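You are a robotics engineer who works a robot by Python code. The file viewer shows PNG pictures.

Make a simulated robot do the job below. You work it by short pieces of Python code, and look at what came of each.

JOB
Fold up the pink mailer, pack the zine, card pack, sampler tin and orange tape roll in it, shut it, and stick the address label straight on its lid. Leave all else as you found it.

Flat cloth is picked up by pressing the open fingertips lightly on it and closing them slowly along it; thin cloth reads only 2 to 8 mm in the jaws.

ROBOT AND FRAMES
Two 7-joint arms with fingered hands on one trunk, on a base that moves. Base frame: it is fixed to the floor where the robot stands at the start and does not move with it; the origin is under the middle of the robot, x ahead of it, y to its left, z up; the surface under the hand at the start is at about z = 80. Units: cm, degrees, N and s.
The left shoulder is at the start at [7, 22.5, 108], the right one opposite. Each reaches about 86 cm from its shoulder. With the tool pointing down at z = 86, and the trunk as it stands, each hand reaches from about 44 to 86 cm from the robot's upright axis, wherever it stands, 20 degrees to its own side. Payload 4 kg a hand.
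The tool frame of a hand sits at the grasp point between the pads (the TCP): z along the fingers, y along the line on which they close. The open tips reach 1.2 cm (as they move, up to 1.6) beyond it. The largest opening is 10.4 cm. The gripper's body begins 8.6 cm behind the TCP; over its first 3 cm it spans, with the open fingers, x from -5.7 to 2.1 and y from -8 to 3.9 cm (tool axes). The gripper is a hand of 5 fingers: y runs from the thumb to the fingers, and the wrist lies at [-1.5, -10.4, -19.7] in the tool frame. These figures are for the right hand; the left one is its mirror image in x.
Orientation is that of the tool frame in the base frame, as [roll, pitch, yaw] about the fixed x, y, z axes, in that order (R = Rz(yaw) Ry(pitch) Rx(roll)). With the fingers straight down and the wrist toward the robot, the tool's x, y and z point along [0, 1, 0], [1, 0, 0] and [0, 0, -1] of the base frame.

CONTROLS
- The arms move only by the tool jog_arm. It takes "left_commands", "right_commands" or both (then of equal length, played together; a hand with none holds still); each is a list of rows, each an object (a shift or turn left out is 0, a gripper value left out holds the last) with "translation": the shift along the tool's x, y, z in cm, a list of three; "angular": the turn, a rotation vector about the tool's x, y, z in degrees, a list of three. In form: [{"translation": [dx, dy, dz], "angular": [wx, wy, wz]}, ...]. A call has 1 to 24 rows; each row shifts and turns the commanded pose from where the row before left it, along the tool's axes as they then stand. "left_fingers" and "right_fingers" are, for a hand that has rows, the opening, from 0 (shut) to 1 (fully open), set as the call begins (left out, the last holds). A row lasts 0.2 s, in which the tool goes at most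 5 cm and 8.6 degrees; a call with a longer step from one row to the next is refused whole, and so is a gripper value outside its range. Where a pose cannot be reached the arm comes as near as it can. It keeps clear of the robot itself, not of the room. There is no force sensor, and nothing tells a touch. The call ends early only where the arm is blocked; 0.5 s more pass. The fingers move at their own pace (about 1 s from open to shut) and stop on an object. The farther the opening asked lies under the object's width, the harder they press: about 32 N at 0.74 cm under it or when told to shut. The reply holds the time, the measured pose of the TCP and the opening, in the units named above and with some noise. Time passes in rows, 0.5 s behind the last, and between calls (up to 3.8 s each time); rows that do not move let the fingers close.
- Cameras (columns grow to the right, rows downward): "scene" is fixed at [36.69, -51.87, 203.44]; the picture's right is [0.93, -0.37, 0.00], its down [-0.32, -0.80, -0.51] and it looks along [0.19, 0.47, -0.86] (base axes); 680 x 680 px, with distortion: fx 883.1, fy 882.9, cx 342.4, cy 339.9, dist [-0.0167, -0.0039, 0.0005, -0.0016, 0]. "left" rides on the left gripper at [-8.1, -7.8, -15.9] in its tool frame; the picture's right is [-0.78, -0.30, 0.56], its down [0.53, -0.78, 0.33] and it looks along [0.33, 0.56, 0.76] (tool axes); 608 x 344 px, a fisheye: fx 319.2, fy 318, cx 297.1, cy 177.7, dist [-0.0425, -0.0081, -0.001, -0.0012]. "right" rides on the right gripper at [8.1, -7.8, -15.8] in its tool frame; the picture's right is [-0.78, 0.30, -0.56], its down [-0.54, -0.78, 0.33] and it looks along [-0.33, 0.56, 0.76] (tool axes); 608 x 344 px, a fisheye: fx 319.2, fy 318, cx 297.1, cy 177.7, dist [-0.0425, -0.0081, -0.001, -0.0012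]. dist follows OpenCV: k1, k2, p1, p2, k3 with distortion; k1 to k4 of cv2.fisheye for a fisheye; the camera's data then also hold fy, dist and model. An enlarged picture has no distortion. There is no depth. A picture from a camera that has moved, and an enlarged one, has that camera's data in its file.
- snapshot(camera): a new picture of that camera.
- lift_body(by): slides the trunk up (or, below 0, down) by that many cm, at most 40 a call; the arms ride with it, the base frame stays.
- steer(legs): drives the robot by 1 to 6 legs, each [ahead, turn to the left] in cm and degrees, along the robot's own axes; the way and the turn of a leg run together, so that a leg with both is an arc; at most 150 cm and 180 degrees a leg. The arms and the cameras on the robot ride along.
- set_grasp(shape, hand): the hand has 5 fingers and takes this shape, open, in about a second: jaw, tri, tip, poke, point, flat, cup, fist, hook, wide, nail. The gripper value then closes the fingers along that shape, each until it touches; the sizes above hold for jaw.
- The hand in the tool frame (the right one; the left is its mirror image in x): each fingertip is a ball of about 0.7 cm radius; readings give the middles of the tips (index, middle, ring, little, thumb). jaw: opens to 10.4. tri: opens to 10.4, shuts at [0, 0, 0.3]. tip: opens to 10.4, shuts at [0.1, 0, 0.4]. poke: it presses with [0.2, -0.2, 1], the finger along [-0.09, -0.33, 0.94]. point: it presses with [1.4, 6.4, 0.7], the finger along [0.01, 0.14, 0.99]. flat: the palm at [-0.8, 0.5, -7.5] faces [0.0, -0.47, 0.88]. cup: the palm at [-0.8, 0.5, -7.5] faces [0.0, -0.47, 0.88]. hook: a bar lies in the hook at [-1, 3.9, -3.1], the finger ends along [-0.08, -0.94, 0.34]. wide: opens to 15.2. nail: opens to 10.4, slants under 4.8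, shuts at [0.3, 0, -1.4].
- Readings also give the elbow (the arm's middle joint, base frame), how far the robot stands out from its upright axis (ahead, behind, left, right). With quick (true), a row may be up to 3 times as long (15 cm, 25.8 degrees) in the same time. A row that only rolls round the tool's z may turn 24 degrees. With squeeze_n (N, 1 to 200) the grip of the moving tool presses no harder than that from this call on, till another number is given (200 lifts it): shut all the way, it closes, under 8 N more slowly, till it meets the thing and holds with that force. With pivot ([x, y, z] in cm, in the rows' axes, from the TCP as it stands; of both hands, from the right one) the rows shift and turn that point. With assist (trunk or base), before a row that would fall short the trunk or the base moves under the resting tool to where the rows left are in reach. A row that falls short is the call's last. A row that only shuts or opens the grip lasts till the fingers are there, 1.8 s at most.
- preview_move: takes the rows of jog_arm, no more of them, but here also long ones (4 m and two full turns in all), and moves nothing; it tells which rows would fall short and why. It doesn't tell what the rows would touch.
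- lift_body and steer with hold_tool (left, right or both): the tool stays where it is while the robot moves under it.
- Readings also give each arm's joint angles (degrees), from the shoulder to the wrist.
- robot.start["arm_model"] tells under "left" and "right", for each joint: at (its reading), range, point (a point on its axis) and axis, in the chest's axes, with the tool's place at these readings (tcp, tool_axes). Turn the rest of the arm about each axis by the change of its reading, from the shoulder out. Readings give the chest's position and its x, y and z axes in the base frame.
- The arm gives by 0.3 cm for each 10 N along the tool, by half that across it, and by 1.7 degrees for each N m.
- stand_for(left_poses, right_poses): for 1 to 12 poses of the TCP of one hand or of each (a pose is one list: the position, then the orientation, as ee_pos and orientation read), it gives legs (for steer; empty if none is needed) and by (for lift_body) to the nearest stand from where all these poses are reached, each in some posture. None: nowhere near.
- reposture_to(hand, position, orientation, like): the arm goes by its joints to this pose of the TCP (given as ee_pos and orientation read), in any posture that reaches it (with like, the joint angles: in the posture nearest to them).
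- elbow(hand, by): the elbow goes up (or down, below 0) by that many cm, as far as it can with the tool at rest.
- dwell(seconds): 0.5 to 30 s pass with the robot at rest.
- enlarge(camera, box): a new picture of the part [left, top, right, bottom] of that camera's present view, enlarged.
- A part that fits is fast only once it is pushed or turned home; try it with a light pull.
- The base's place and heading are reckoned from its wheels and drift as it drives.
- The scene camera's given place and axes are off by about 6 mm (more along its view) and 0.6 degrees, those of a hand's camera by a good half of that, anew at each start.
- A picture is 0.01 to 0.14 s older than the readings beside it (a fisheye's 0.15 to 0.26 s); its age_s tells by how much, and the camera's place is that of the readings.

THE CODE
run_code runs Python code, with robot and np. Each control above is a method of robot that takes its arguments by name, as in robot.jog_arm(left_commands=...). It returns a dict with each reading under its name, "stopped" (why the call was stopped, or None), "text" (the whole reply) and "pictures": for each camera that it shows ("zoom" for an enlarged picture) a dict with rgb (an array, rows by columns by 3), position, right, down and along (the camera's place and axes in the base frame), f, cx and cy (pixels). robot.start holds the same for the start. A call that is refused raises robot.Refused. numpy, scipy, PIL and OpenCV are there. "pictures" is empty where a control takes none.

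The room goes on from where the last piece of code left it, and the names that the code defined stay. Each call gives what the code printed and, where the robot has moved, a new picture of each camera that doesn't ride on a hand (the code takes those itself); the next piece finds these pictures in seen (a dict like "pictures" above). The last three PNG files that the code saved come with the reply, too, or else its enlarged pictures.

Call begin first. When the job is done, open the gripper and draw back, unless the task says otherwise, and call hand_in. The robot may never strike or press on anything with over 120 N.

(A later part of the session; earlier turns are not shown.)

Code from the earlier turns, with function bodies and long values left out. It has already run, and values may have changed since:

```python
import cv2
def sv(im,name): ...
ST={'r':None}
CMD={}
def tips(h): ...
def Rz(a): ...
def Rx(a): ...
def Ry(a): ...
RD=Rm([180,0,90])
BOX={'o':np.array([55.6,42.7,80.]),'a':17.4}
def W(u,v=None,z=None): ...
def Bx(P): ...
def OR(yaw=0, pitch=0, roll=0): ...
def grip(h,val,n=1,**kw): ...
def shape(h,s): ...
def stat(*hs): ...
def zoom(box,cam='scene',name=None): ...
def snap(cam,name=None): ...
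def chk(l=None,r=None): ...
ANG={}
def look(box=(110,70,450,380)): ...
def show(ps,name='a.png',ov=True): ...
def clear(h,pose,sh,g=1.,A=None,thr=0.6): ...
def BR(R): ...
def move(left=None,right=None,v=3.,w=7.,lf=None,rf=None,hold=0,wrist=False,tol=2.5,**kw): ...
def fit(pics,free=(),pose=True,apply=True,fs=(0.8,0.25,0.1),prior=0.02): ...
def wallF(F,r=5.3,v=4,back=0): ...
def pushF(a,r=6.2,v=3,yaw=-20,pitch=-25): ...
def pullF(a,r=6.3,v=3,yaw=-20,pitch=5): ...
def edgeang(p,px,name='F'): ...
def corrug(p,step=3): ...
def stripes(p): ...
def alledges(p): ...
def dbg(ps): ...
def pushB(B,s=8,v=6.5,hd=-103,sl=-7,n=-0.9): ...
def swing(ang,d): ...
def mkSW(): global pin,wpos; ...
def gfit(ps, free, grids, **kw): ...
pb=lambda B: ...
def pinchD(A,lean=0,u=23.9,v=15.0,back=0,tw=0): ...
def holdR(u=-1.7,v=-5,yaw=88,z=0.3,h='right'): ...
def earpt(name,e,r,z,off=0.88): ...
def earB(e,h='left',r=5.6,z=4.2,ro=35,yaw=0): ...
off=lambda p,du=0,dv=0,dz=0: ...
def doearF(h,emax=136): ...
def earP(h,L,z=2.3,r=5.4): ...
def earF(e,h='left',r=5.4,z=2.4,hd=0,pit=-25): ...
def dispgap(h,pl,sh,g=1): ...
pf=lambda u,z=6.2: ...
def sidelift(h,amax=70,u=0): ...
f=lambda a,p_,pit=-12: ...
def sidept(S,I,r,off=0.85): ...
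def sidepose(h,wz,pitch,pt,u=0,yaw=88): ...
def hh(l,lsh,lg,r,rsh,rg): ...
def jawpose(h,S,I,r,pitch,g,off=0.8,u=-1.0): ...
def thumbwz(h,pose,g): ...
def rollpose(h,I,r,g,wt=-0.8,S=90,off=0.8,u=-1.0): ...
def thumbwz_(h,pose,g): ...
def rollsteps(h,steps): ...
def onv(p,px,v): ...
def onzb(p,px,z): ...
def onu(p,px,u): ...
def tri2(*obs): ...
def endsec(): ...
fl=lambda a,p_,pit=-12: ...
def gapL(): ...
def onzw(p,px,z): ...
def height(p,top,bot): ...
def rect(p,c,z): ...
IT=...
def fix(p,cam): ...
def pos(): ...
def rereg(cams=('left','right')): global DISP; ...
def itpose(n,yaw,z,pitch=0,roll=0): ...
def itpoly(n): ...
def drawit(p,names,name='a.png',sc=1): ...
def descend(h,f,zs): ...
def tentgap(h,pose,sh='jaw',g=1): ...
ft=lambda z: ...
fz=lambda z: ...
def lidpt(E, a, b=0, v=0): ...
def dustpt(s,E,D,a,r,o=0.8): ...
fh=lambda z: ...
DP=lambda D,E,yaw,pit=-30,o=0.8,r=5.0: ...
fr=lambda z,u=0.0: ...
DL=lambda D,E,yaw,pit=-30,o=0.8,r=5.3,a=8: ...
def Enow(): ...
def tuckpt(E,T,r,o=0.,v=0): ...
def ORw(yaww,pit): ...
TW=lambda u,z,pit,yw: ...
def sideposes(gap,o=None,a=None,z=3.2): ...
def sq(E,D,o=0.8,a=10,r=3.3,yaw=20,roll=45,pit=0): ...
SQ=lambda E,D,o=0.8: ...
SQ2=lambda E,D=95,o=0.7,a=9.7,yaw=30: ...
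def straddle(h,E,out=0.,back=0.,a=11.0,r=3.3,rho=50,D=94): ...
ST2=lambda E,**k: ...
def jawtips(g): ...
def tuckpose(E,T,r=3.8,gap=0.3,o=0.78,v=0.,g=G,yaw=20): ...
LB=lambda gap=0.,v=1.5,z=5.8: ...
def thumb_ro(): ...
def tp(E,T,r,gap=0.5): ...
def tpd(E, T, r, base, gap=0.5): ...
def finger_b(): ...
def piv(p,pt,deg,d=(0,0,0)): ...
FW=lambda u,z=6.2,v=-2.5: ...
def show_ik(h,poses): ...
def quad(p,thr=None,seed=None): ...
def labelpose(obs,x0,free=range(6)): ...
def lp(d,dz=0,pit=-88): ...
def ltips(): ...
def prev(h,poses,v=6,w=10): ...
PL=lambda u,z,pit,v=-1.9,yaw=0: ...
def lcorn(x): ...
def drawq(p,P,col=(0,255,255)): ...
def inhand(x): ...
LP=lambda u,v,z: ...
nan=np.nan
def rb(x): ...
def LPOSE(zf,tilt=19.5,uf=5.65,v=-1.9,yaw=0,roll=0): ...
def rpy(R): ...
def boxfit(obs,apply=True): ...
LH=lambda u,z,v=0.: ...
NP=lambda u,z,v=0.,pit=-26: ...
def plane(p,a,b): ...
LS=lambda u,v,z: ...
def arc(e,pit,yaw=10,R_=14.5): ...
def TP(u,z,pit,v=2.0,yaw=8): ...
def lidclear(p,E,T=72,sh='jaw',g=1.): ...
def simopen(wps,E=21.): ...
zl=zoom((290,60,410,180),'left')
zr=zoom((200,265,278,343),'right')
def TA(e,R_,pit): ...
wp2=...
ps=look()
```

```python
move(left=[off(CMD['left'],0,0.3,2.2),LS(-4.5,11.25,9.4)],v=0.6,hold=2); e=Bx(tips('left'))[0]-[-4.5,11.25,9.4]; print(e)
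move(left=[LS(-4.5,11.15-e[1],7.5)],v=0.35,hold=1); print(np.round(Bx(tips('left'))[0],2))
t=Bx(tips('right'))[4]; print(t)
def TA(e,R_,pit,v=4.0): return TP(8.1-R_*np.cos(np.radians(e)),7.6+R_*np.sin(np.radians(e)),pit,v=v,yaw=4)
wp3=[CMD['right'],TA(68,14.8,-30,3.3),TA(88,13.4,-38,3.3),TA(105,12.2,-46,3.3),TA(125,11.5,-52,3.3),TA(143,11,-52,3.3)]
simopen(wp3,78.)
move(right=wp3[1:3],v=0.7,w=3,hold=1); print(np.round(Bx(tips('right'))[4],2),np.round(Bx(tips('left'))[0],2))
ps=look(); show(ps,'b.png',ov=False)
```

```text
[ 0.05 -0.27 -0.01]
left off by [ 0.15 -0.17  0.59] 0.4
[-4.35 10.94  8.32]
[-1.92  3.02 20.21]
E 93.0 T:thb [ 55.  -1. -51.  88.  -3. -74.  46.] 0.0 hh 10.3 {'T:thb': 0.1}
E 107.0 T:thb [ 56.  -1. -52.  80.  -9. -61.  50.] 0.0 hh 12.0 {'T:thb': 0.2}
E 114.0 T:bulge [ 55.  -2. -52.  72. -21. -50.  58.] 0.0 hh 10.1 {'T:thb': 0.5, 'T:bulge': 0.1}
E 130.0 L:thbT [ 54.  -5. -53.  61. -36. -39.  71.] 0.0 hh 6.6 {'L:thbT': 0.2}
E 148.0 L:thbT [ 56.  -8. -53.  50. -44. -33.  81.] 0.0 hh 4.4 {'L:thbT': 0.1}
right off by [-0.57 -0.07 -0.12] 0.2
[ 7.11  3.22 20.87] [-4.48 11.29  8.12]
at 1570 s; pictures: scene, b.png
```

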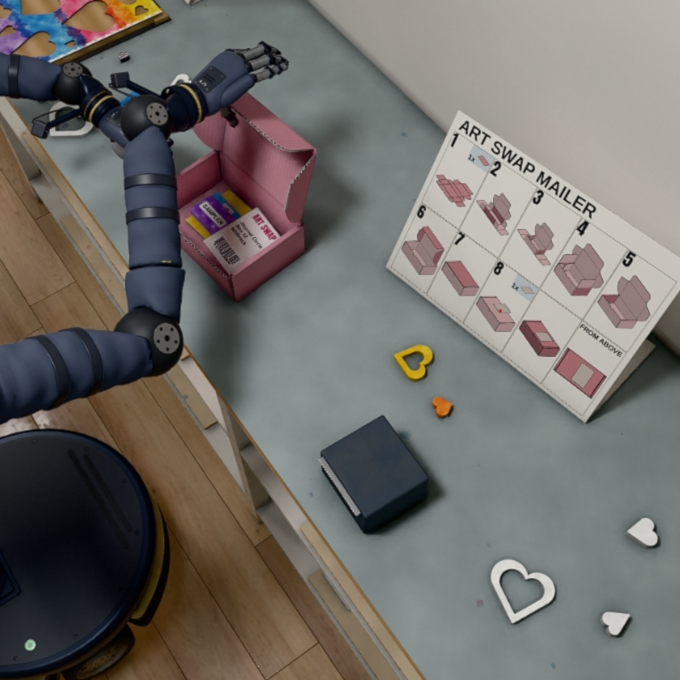

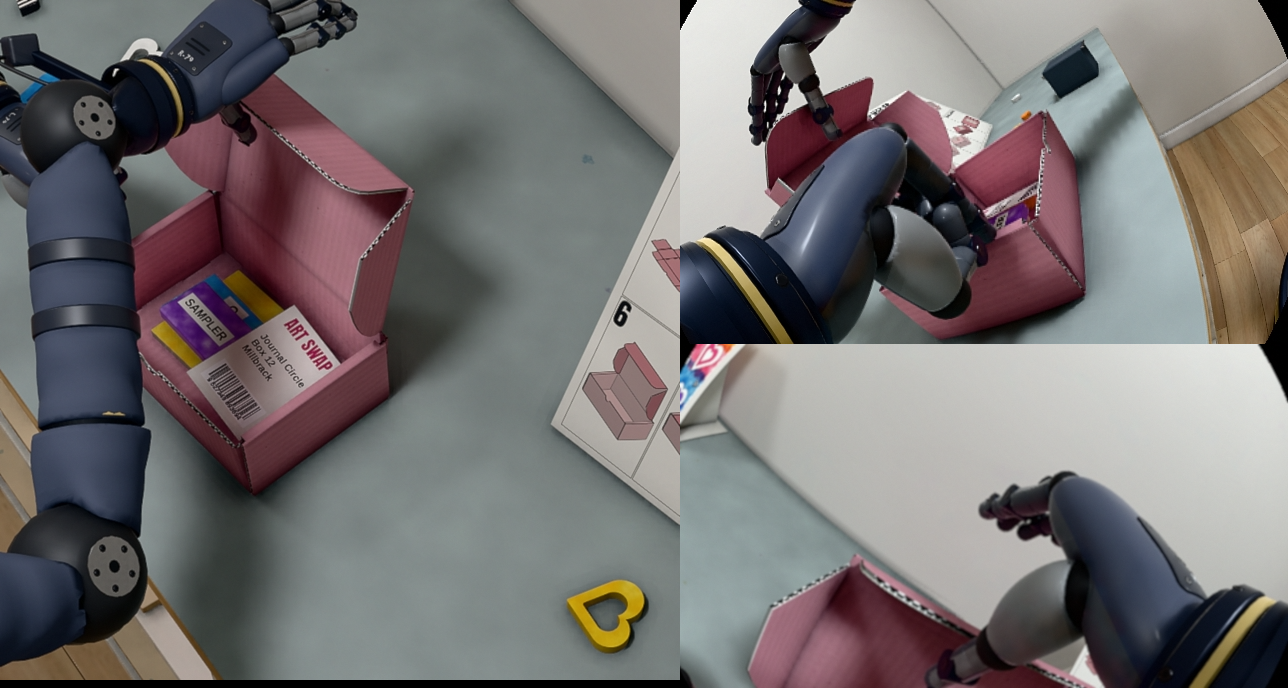

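```python
move(right=wp3[3:5],v=0.7,w=3,hold=1); print(np.round(Bx(tips('right'))[4],2),np.round(Bx(tips('left'))[0],2))
ps=look((130,60,400,330)); show(ps,'b.png',ov=False)
```

```text
[13.88  3.22 16.77] [-4.51 11.11  8.2 ]
at 1574 s; pictures: scene, b.png
```

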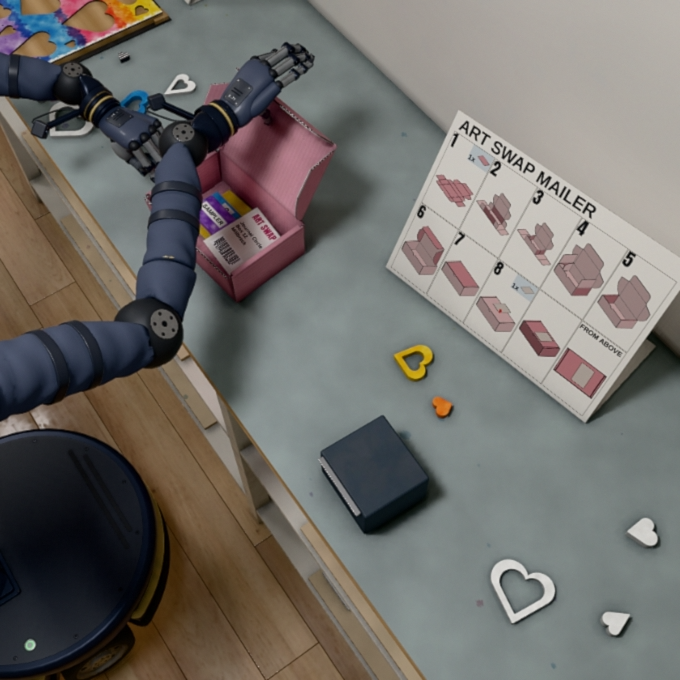

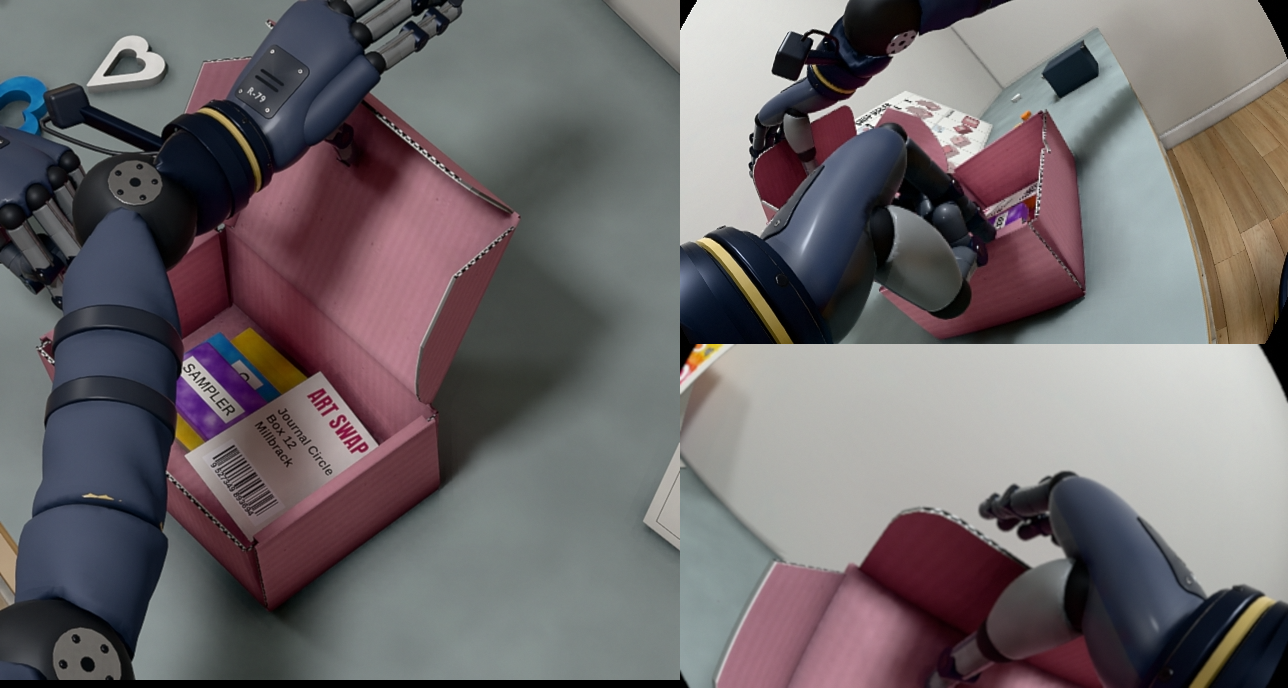

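```python
pe=TA(151,11,-46,2.5); simopen([CMD['right'],pe],130.); chk(None,pe)
move(right=[pe],v=0.7,w=3,hold=3)
move(right=[TA(125,11.3,-50,2.5),TA(100,11,-50,2),TP(-1,21,-50,v=-1,yaw=4)],v=0.9,w=3); print(np.round(Bx(tips('left'))[0],2))
move(left=[off(CMD['left'],0,0.3,2.5)],v=0.5)
move(right=[(W(-8,-22,24),OR(30,-35))],left=[(W(-3,11,17),OR(-75,-20))],v=2)
ANG.update(L=95-125,T=72)
ps=look((130,60,400,330)); gfit(ps,('L','T'),(np.arange(-45,-10,4.),np.arange(60,85,6.))); fit(ps,('L','T','Dl','Dr'),fs=(0.2,0.1)); print(BOX,Enow()); show(ps,'b.png'); show(ps,'a.png',ov=False)
```

```text
E 156.0 L:thbT [ 62.  -8. -61.  42. -31. -33.  80.] 0.0 hh 5.5 {'L:thbT': 0.1}
gap 6.6 (6, 7) | L [ 49  54 -71  84 -26  44  81] 0.0 low 9.1 | R [ 62  -8 -61  42 -31 -33  80] 0.0 low 17.7
[-4.61 11.2   8.33]
right off by [-0.34 -0.26 -0.17] 0.2
fit d [ 0.1  -0.1   0.17] {'L': -27.1, 'T': 73.1} med 0.06
fit d [-0.   -0.01 -0.05] {'L': -27.1, 'T': 73.1, 'Dl': 70.6, 'Dr': 74.6} med 0.06
{'o': array([52.84, 39.78, 80.03]), 'a': np.float64(18.39873016707728)} 122.11617184802037
at 1588 s; pictures: scene, b.png, a.png
```

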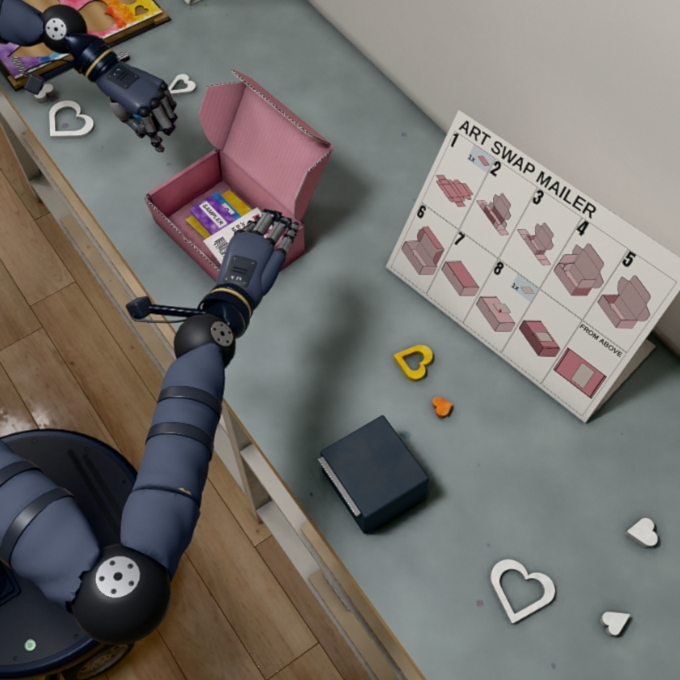

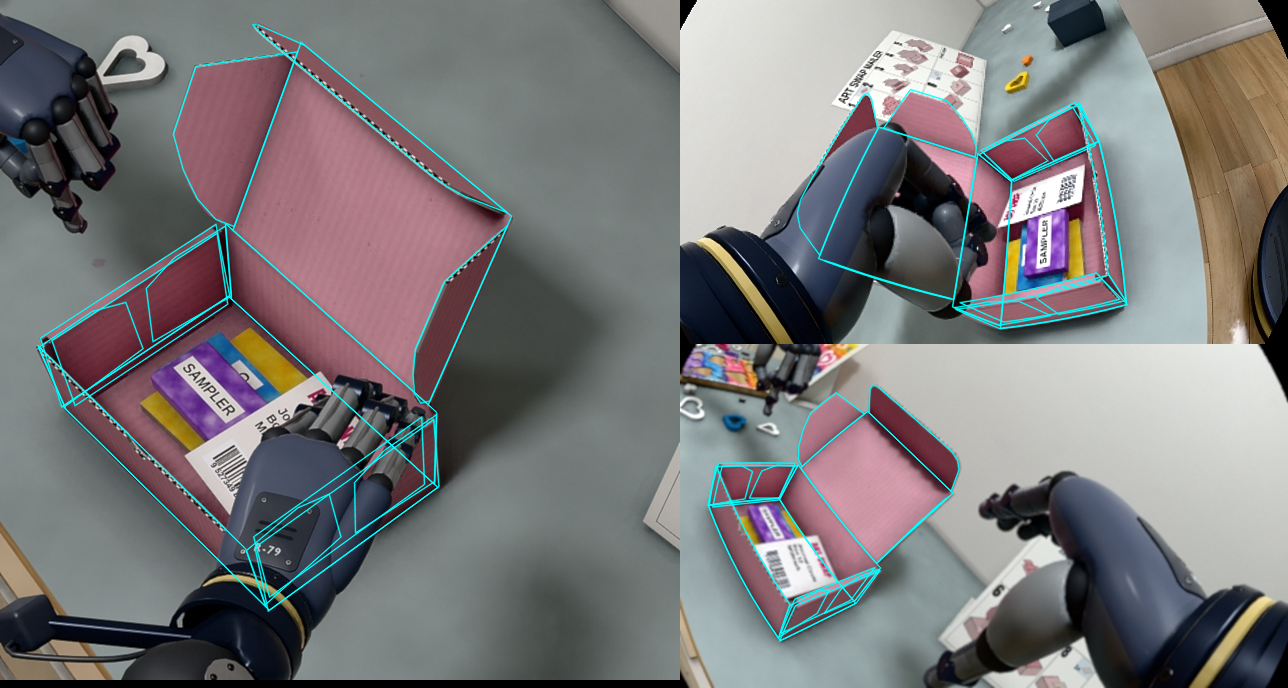

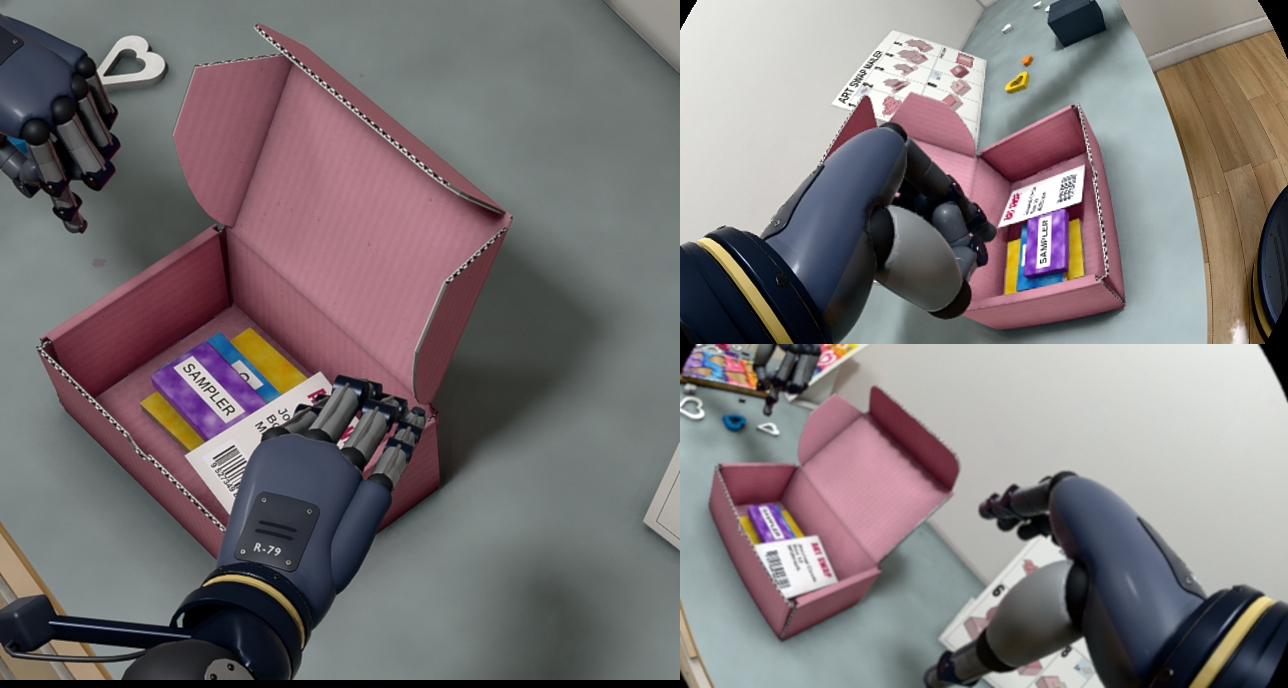

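```python
move(right=[(W(-12,-24,18),OR(45,-35))],v=2)
zs=zoom((170,175,300,305)); zl=zoom((310,150,420,260),'left'); zr=zoom((60,120,230,290),'right')
sv(zs['rgb'],'a.png'); sv(zl['rgb'],'b.png'); sv(zr['rgb'],'c.png')
```

```text
right off by [-0.4  -0.06  0.07] 0.1
at 1589 s; pictures: scene, a.png, b.png, c.png
```

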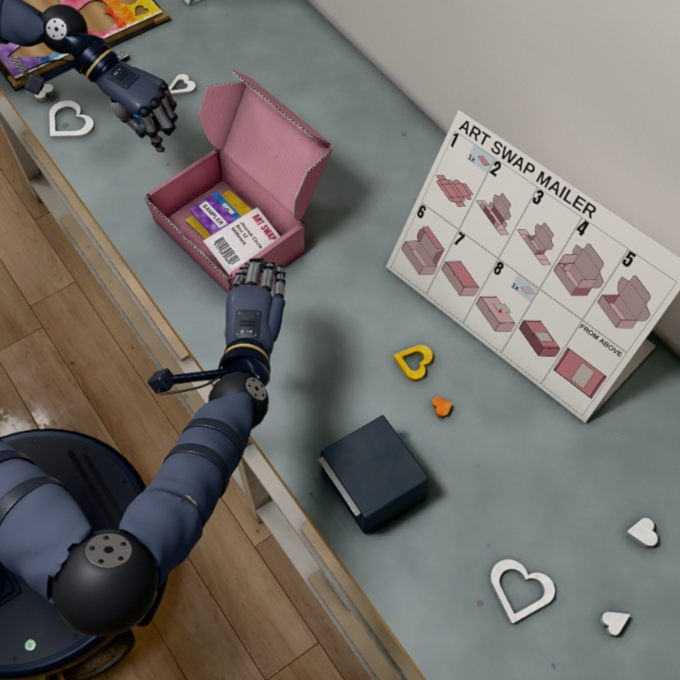

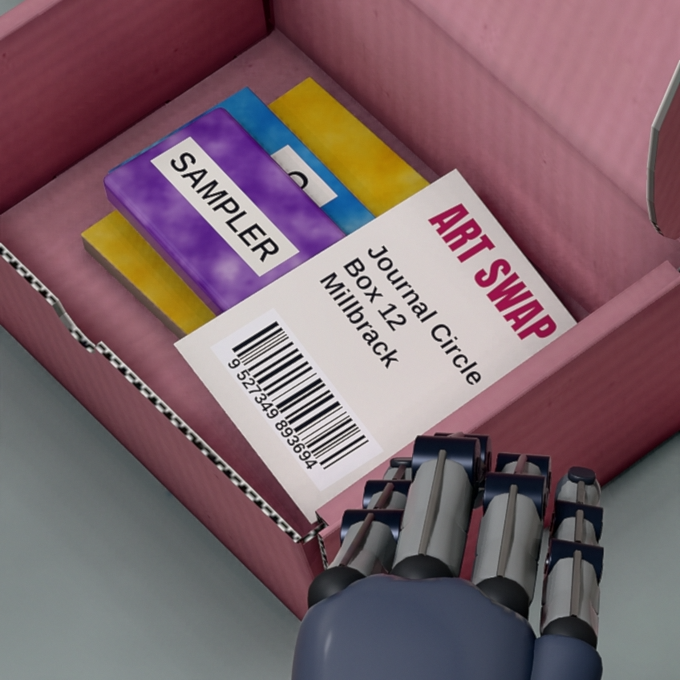

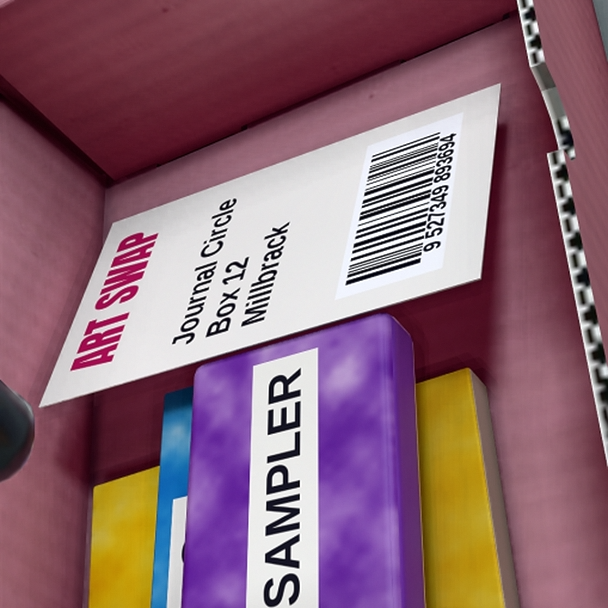

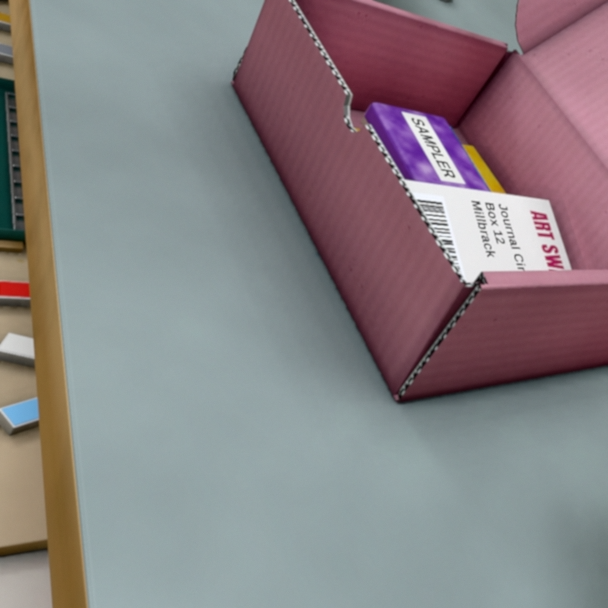

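```python
qs=np.array([(456,169),(nan,nan),(nan,nan),(174,344)],float)
ql=np.array([(38,407),(113,222),(501,83),(482,279)],float)
qr=np.array([(549,200),(nan,nan),(nan,nan),(nan,nan)],float)
x0=np.r_[W(-5.5,-5,2.5),18,0,15]
for nm,ob in(('all',[(zs,qs),(zl,ql),(zr,qr)]),('l',[(zl,ql)])):
    x,e=labelpose(ob,x0); print(nm,np.round(x,2),round(e,2),np.round(Bx(lcorn(x)),2).tolist())
print(tri2((zs,qs[0]),(zl,ql[0]),(zr,qr[0])),tri2((zs,qs[3]),(zl,ql[3])))
print('tin',onzb(zl,(195,368),3.05),onzb(zl,(392,314),3.05),onzb(zs,(104,178),3.05),onzb(zs,(222,106),3.05)); print('zine',onzb(zl,(469,367),0.9),onzb(zs,(81,234),0.9),onzb(zs,(310,77),0.9))
print({k:{kk:(np.round(vv,1) if not isinstance(vv,str) else vv) for kk,vv in v.items()} for k,v in IT.items()})
```

```text
all [49.24 34.83 82.28 15.49  0.02 15.48] 0.14 [[6.59, -0.49, 3.26], [6.22, -7.8, 1.24], [-5.16, -7.22, 1.24], [-4.79, 0.09, 3.27]]
l [49.17 34.95 82.42 15.3  -0.18 16.13] 0.02 [[6.58, -0.4, 3.49], [6.19, -7.69, 1.38], [-5.2, -7.08, 1.34], [-4.81, 0.21, 3.45]]
(array([ 6.58, -0.5 ,  3.25]), [0.04, 0.16, 0.13]) (array([-4.82,  0.1 ,  3.3 ]), [0.06, 0.06])
tin [ 2.36 -0.35  3.05] [-2.61 -0.01  3.05] [-2.3   7.33  3.05] [2.53 7.09 3.05]
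zine [-3.29  0.31  0.9 ] [-3.53  7.54  0.9 ] [6.45 7.65 0.9 ]
{'cards': {'c': array([78.7, 87.4, 81. ]), 'L': np.float64(8.9), 'Wd': np.float64(5.7), 'a': np.float64(5.1), 'a2': np.float64(6.6), 'h': np.float64(1.0)}, 'zine': {'c': array([71.2, 74.3, 81. ]), 'L': np.float64(10.0), 'Wd': np.float64(7.3), 'a': np.float64(4.8), 'a2': np.float64(6.7), 'h': np.float64(0.9)}, 'tin': {'c': array([ 96.9, -23.1,  81. ]), 'L': np.float64(7.5), 'Wd': np.float64(5.0), 'a': np.float64(-14.6), 'a2': np.float64(-13.6), 'h': np.float64(1.0)}}
at 1589 s; pictures: none, as the robot has not moved
```

```python
shape('right','tip'); TG={}
for g in(0.73,0.87):
    w=grip('right',g,4); TG[g]=np.array(ST['r']['right_fingertips']); print(g,w,np.round(TG[g],2).tolist())
sv(cv2.resize(snap('right')['rgb'],None,fx=2,fy=2),'a.png')
XL=np.array([49.24,34.83,82.28,15.45,0.0,15.6]); RW=Rz(XL[3])@Rx(XL[5])
def EG(dz=0,s=0.95,pit=-14,dv=0,low=0.35):
    R=Rz(XL[3]+90)@Ry(pit)@RD; mid=(TG[0.73][0]+TG[0.73][4])/2
    return (XL[:3]+RW@np.array([s,dv,-low])-R@mid+[0,0,dz],R)
for g in(0.87,0.73):
    p=EG(); print(g,np.round(Bx(p[0]+TG[g][[0,4]]@p[1].T),2).tolist(),clear('right',p,'tip',g,thr=0.8))
show_ik('right',[EG(14),EG(0)]); print(hh(CMD['left'],'poke',1,EG(6),'tip',0.87))
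zd=zoom((295,400,445,550)); print([onzw(zd,px,7.3) for px in((106,268),(280,520))],[onzw(zd,px,7.4) for px in((397,68),(605,352),(322,532),(117,232))]); sv(zd['rgb'],'b.png')
```

```text
0.73 7.65 [[0.0, 4.48, 0.38], [-0.89, -0.44, -4.6], [-2.49, -0.78, -5.52], [-3.71, -0.82, -6.07], [-0.02, -4.6, 0.26]]
0.87 9.15 [[0.01, 5.25, 0.4], [-0.89, -0.44, -4.6], [-2.49, -0.78, -5.52], [-3.71, -0.82, -6.07], [-0.02, -5.43, 0.3]]
0.87 [[-3.78, 1.65, 3.12], [-4.28, -8.73, 0.63]] {'base:thb': 0.7, 'base:thbT': -0.2, 'table:thbT': -0.0}
0.73 [[-3.81, 0.89, 2.95], [-4.24, -7.93, 0.87]] {'base:thbT': -0.0, 'table:thbT': 0.1}
[ 113.   14. -145.   78.   20.   43.   74.] 0.0 elb [-26. -30.  51.] wr [ -3. -19.  33.]
[  93.   12. -143.   66.   20.   40.   64.] 0.0 elb [-24. -29.  40.] wr [ -3. -19.  19.]
10.0
[array([49.9 , -8.12, 87.33]), array([ 51.52, -17.87,  87.33])] [array([61.21, -5.61, 87.43]), array([ 62.97, -17.07,  87.43]), array([ 52.51, -18.77,  87.43]), array([50.69, -7.18, 87.43])]
at 1593 s; pictures: scene, a.png, b.png
```

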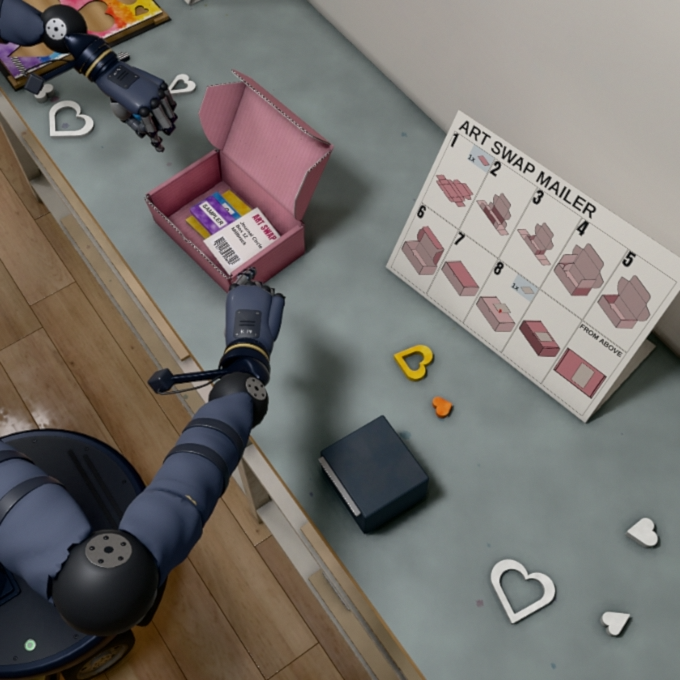

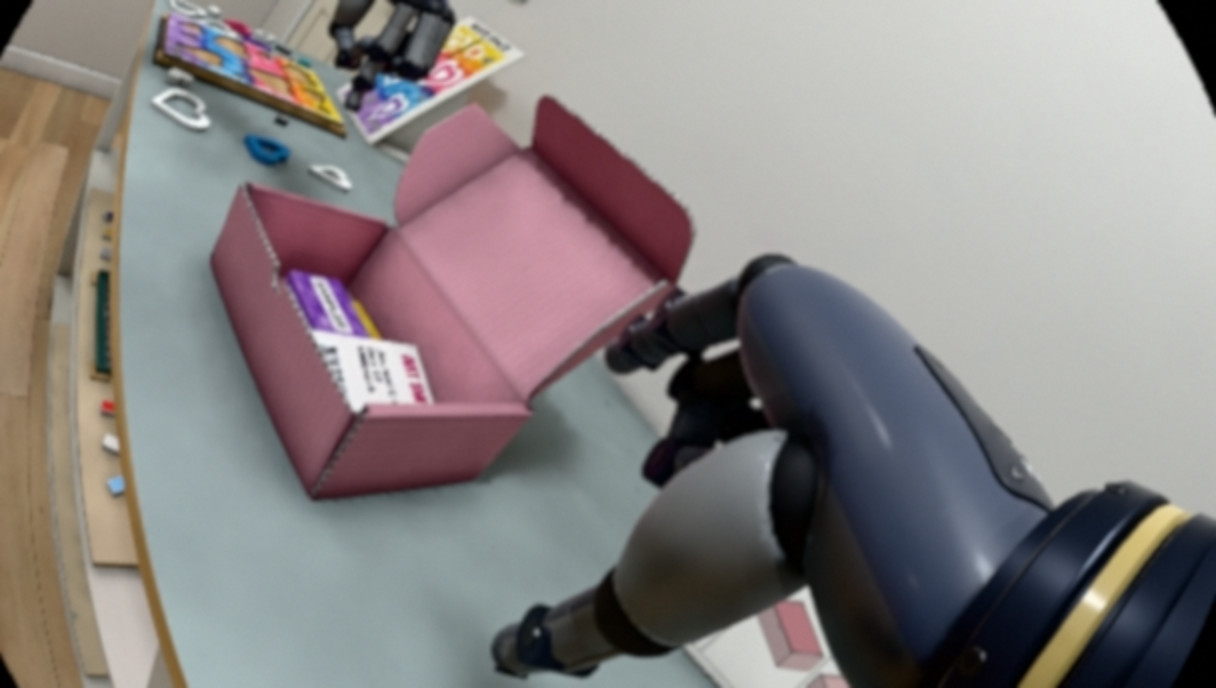

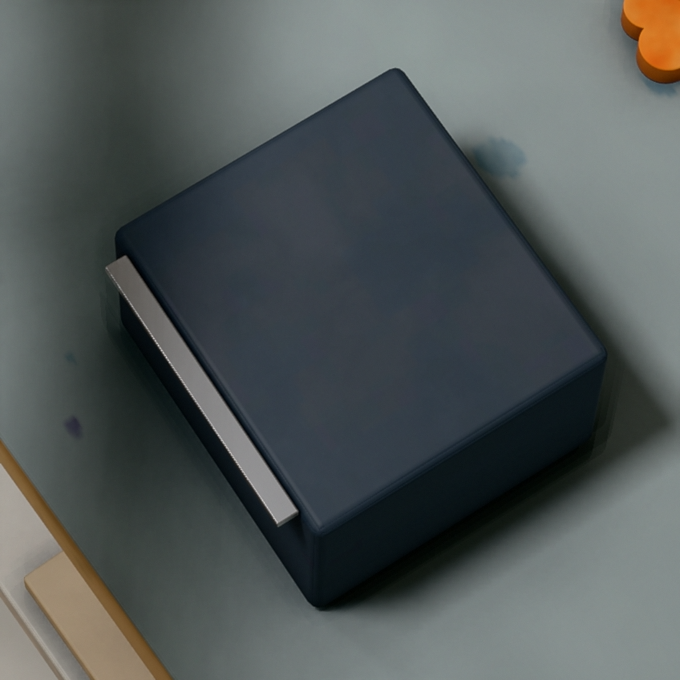

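```python
grip('right',0.84,3)
LB1=np.array([48.2,-13.35,87.38]); LA1=9.0
def rel(pose,x):
    Rw=Rz(x[3])@Ry(x[4])@Rx(x[5]); return pose[1].T@(np.array(x[:3])-pose[0]),pose[1].T@Rw
def holdat(x,tl,Rl):
    Rw=Rz(x[3])@Ry(x[4])@Rx(x[5]); R=Rw@Rl.T; return (np.array(x[:3])-R@tl,R)
tl,Rl=rel(EG(0,pit=-12),XL)
parkp=lambda dz,pit=0:holdat(np.r_[LB1+[0,0,dz],LA1,pit,0],tl,Rl)
pre=[(W(-8,-14,22),OR(65,-22)),EG(12,pit=-12),EG(3,pit=-12)]
print(prev('right',pre+[EG(0,pit=-12),EG(10,pit=-12),parkp(4),parkp(0)]))
move(right=pre,v=1.8,w=6,hold=2); stat('right')
zl=zoom((290,110,450,270),'left'); zr=snap('right'); sv(zl['rgb'],'a.png'); sv(cv2.resize(drawq(zr,lcorn(XL)),None,fx=2,fy=2),'b.png')
```

```text
every row is in reach
right fingertips at the last pose, as now bent (base frame): [[48.2, -8.4, 86.7], [49.9, -13.3, 92.1], [51.6, -13.3, 93.0], [52.8, -13.1, 93.6], [49.8, -18.4, 87.4]]
right tip w 8.6 tcp [-4.28 -3.74  5.26] y [0.05 0.98 0.21] z [ 0.    0.21 -0.98] q [92.7, 18.7, -129.3, 71.0, -6.6, 38.5, 83.2] elb [-25. -33.  40.]
   idx [-4.09  1.27  5.91] mid [-3.42 -5.19  9.66] thb [-4.47 -8.66  3.9 ]
at 1599 s; pictures: scene, a.png, b.png
```

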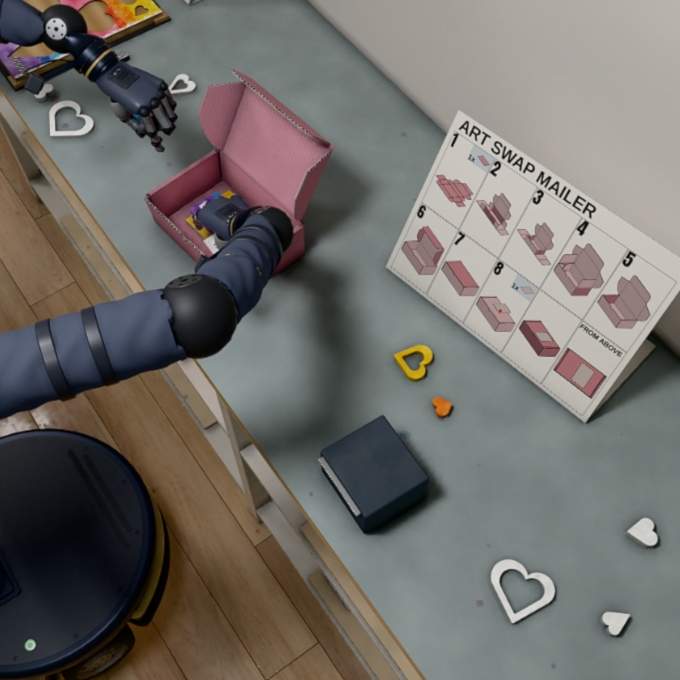

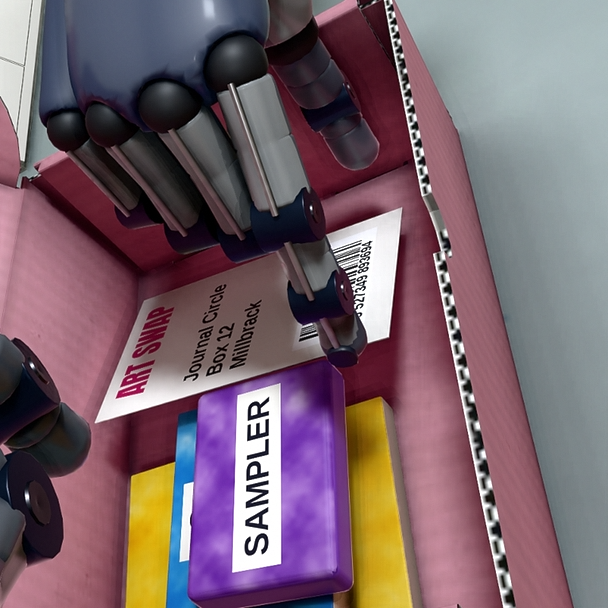

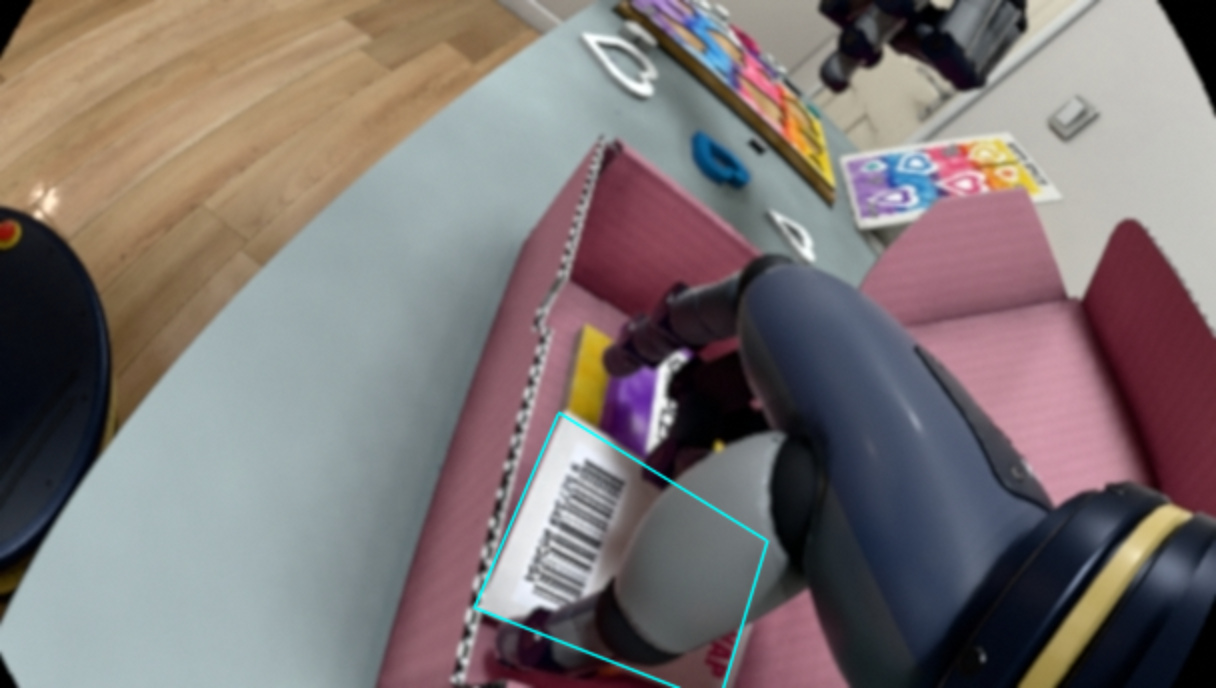

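```python
ti,e1=tri2((zl,(342,338)),(zr,(311,179))); tt,e2=tri2((zl,(353,148)),(zr,(259,324))); print(ti,e1,tt,e2,np.round(Bx(tips('right'))[[0,4]],2).tolist())
print('nl',tri2((zl,(389,356)),(zr,(280,205))),'nr',tri2((zl,(403,207)),(zr,(238,305))))
du=0.25
for dz in(1.2,0.5,0.15):
    move(right=[off(EG(dz,pit=-12),du,0.15,0)],v=0.4,hold=2); print(dz,np.round(Bx(tips('right'))[[0,4]],2).tolist())
zl=zoom((330,150,440,260),'left'); zr=zoom((200,170,373,343),'right'); sv(np.hstack([zl['rgb'],zr['rgb']]),'a.png')
```

```text
[-4.26  1.58  5.69] [0.18, 0.18] [-4.56 -8.73  3.39] [0.11, 0.11] [[-4.09, 1.27, 5.91], [-4.47, -8.66, 3.9]]
nl (array([-4.62,  0.53,  2.87]), [0.08, 0.08]) nr (array([-5.18, -7.26,  1.1 ]), [0.16, 0.16])
1.2 [[-3.91, 1.71, 4.2], [-4.31, -8.23, 2.21]]
0.5 [[-3.95, 1.67, 3.38], [-4.33, -8.27, 1.41]]
right off by [-0.38 -0.1   0.11] 0.4
0.15 [[-3.98, 1.54, 3.14], [-4.36, -8.4, 1.15]]
at 1602 s; pictures: scene, a.png
```

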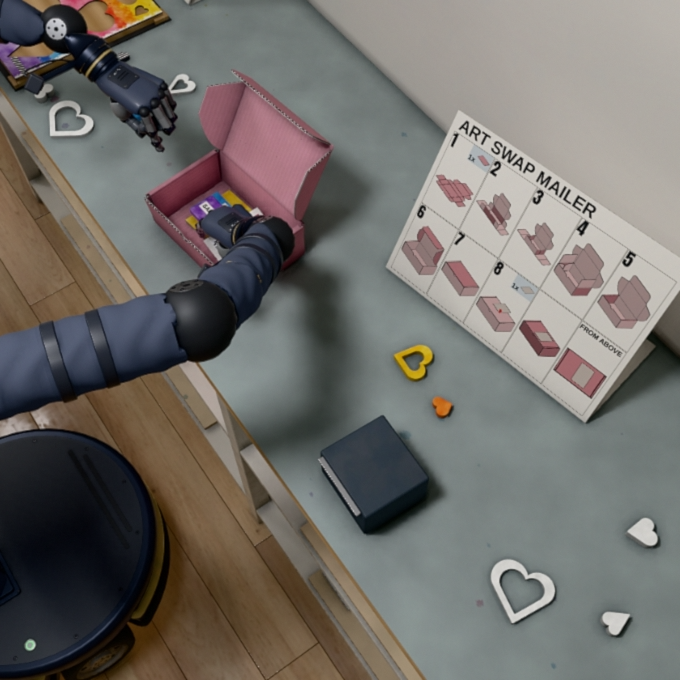

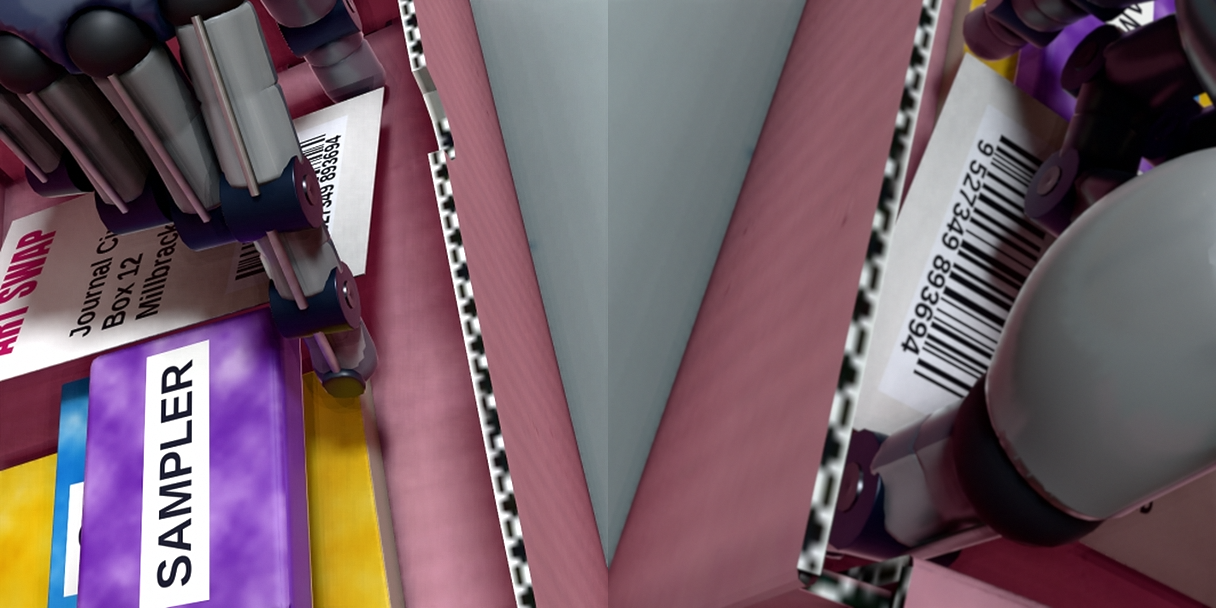

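```python
move(right=[off(CMD['right'],0.25,-0.15,0)],v=0.2,hold=2); print(np.round(Bx(tips('right'))[[0,4]],2).tolist())
w=grip('right',0.0,1,squeeze_n=3); print(w,np.round(Bx(tips('right'))[[0,4]],2).tolist())
zl=zoom((330,150,440,260),'left'); zr=zoom((200,170,373,343),'right'); sv(np.hstack([zl['rgb'],zr['rgb']]),'a.png')
```

```text
right off by [-0.47 -0.05  0.19] 0.4
[[-3.81, 1.44, 3.22], [-4.19, -8.5, 1.23]]
6.57 [[-3.83, 0.42, 3.09], [-4.12, -7.61, 1.47]]
at 1604 s; pictures: scene, a.png
```

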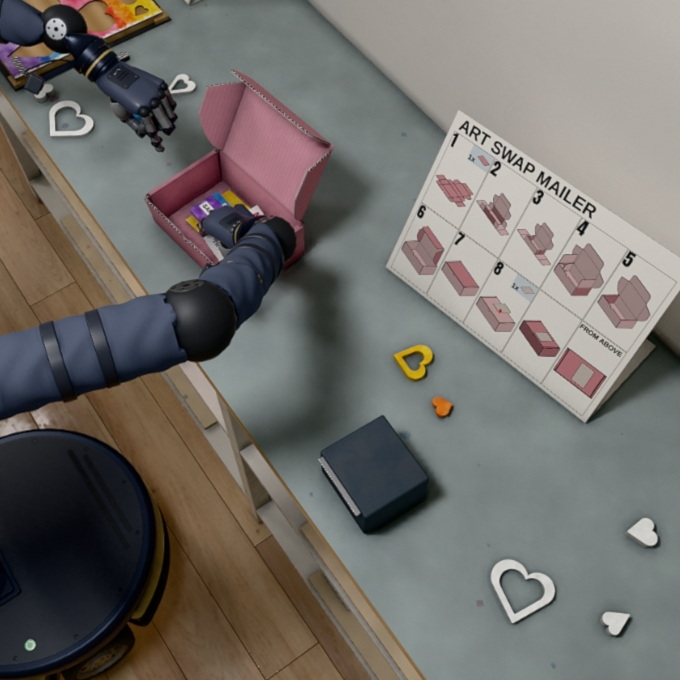

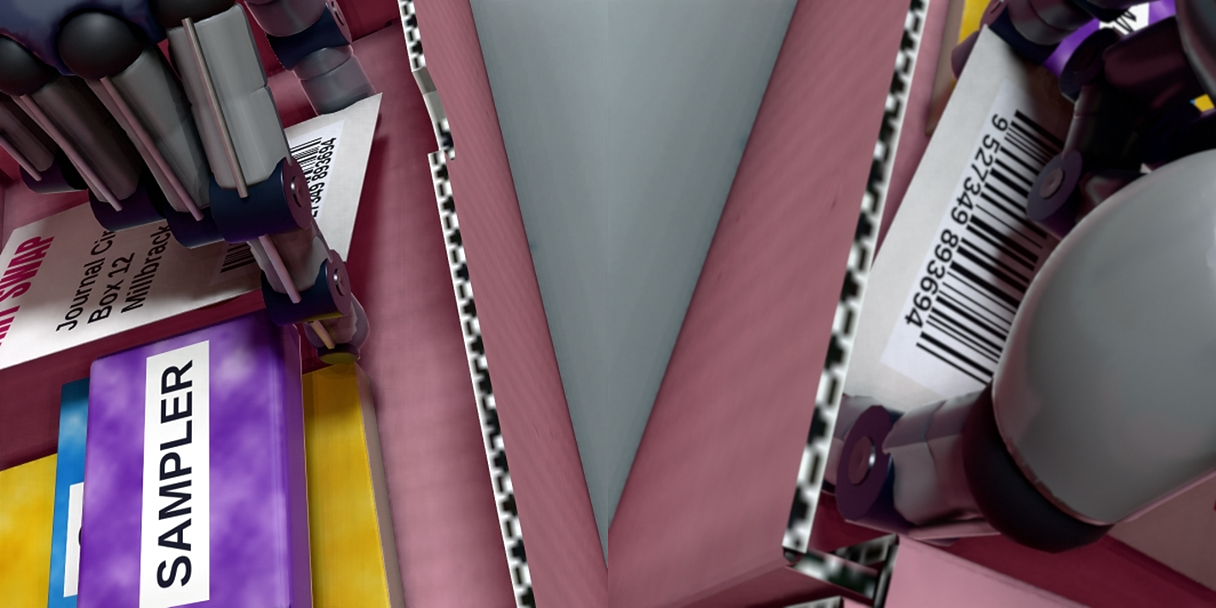

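```python
move(right=[off(CMD['right'],0,0,1.5)],v=0.4,hold=3); print(ST['r']['right_width'],np.round(Bx(tips('right'))[[0,4]],2).tolist())
zl=zoom((300,130,440,270),'left'); zr=zoom((200,170,373,343),'right'); sv(np.hstack([zl['rgb'],zr['rgb']]),'a.png')
```

```text
6.57 [[-3.74, 0.39, 4.43], [-4.02, -7.65, 2.83]]
at 1606 s; pictures: scene, a.png
```

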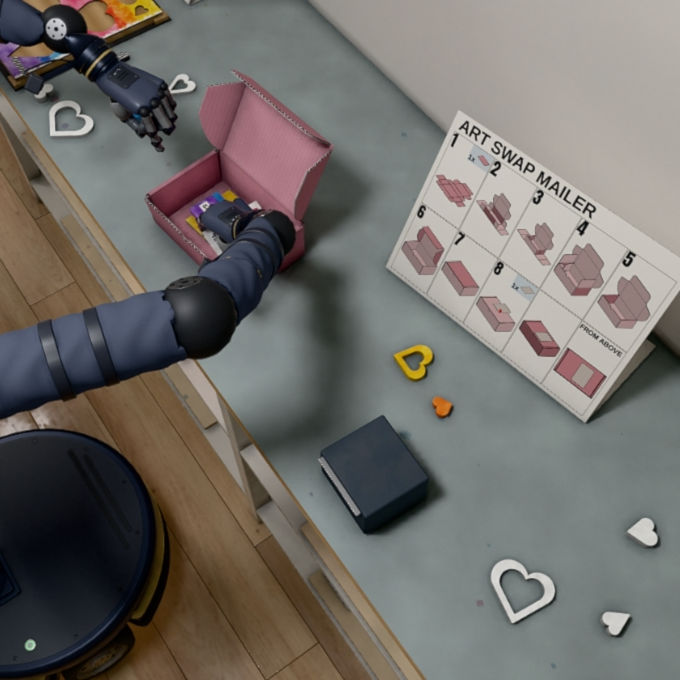

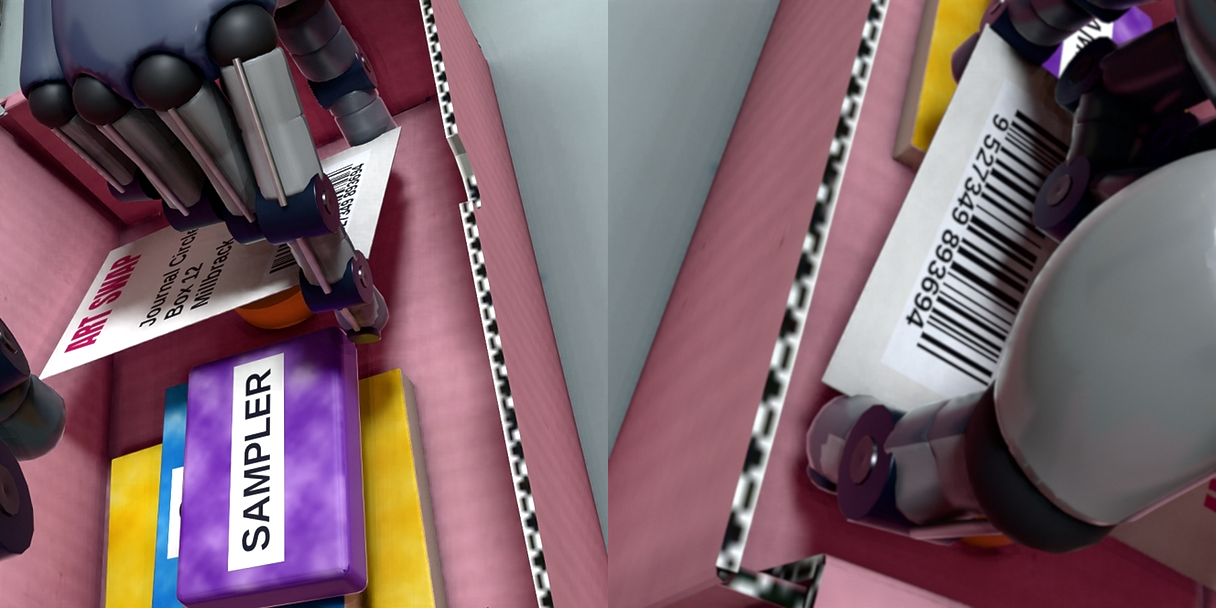

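```python
move(right=[off(CMD['right'],-0.3,0.5,3),off(CMD['right'],-2,0.5,9.5)],v=0.9,hold=1); print(ST['r']['right_width'])
zl=snap('left'); zs=zoom((150,140,300,290)); zr=zoom((200,170,373,343),'right'); sv(cv2.resize(zl['rgb'],None,fx=2,fy=2),'a.png'); sv(zr['rgb'],'b.png'); sv(zs['rgb'],'c.png')
```

```text
6.57
at 1609 s; pictures: scene, a.png, b.png, c.png
```

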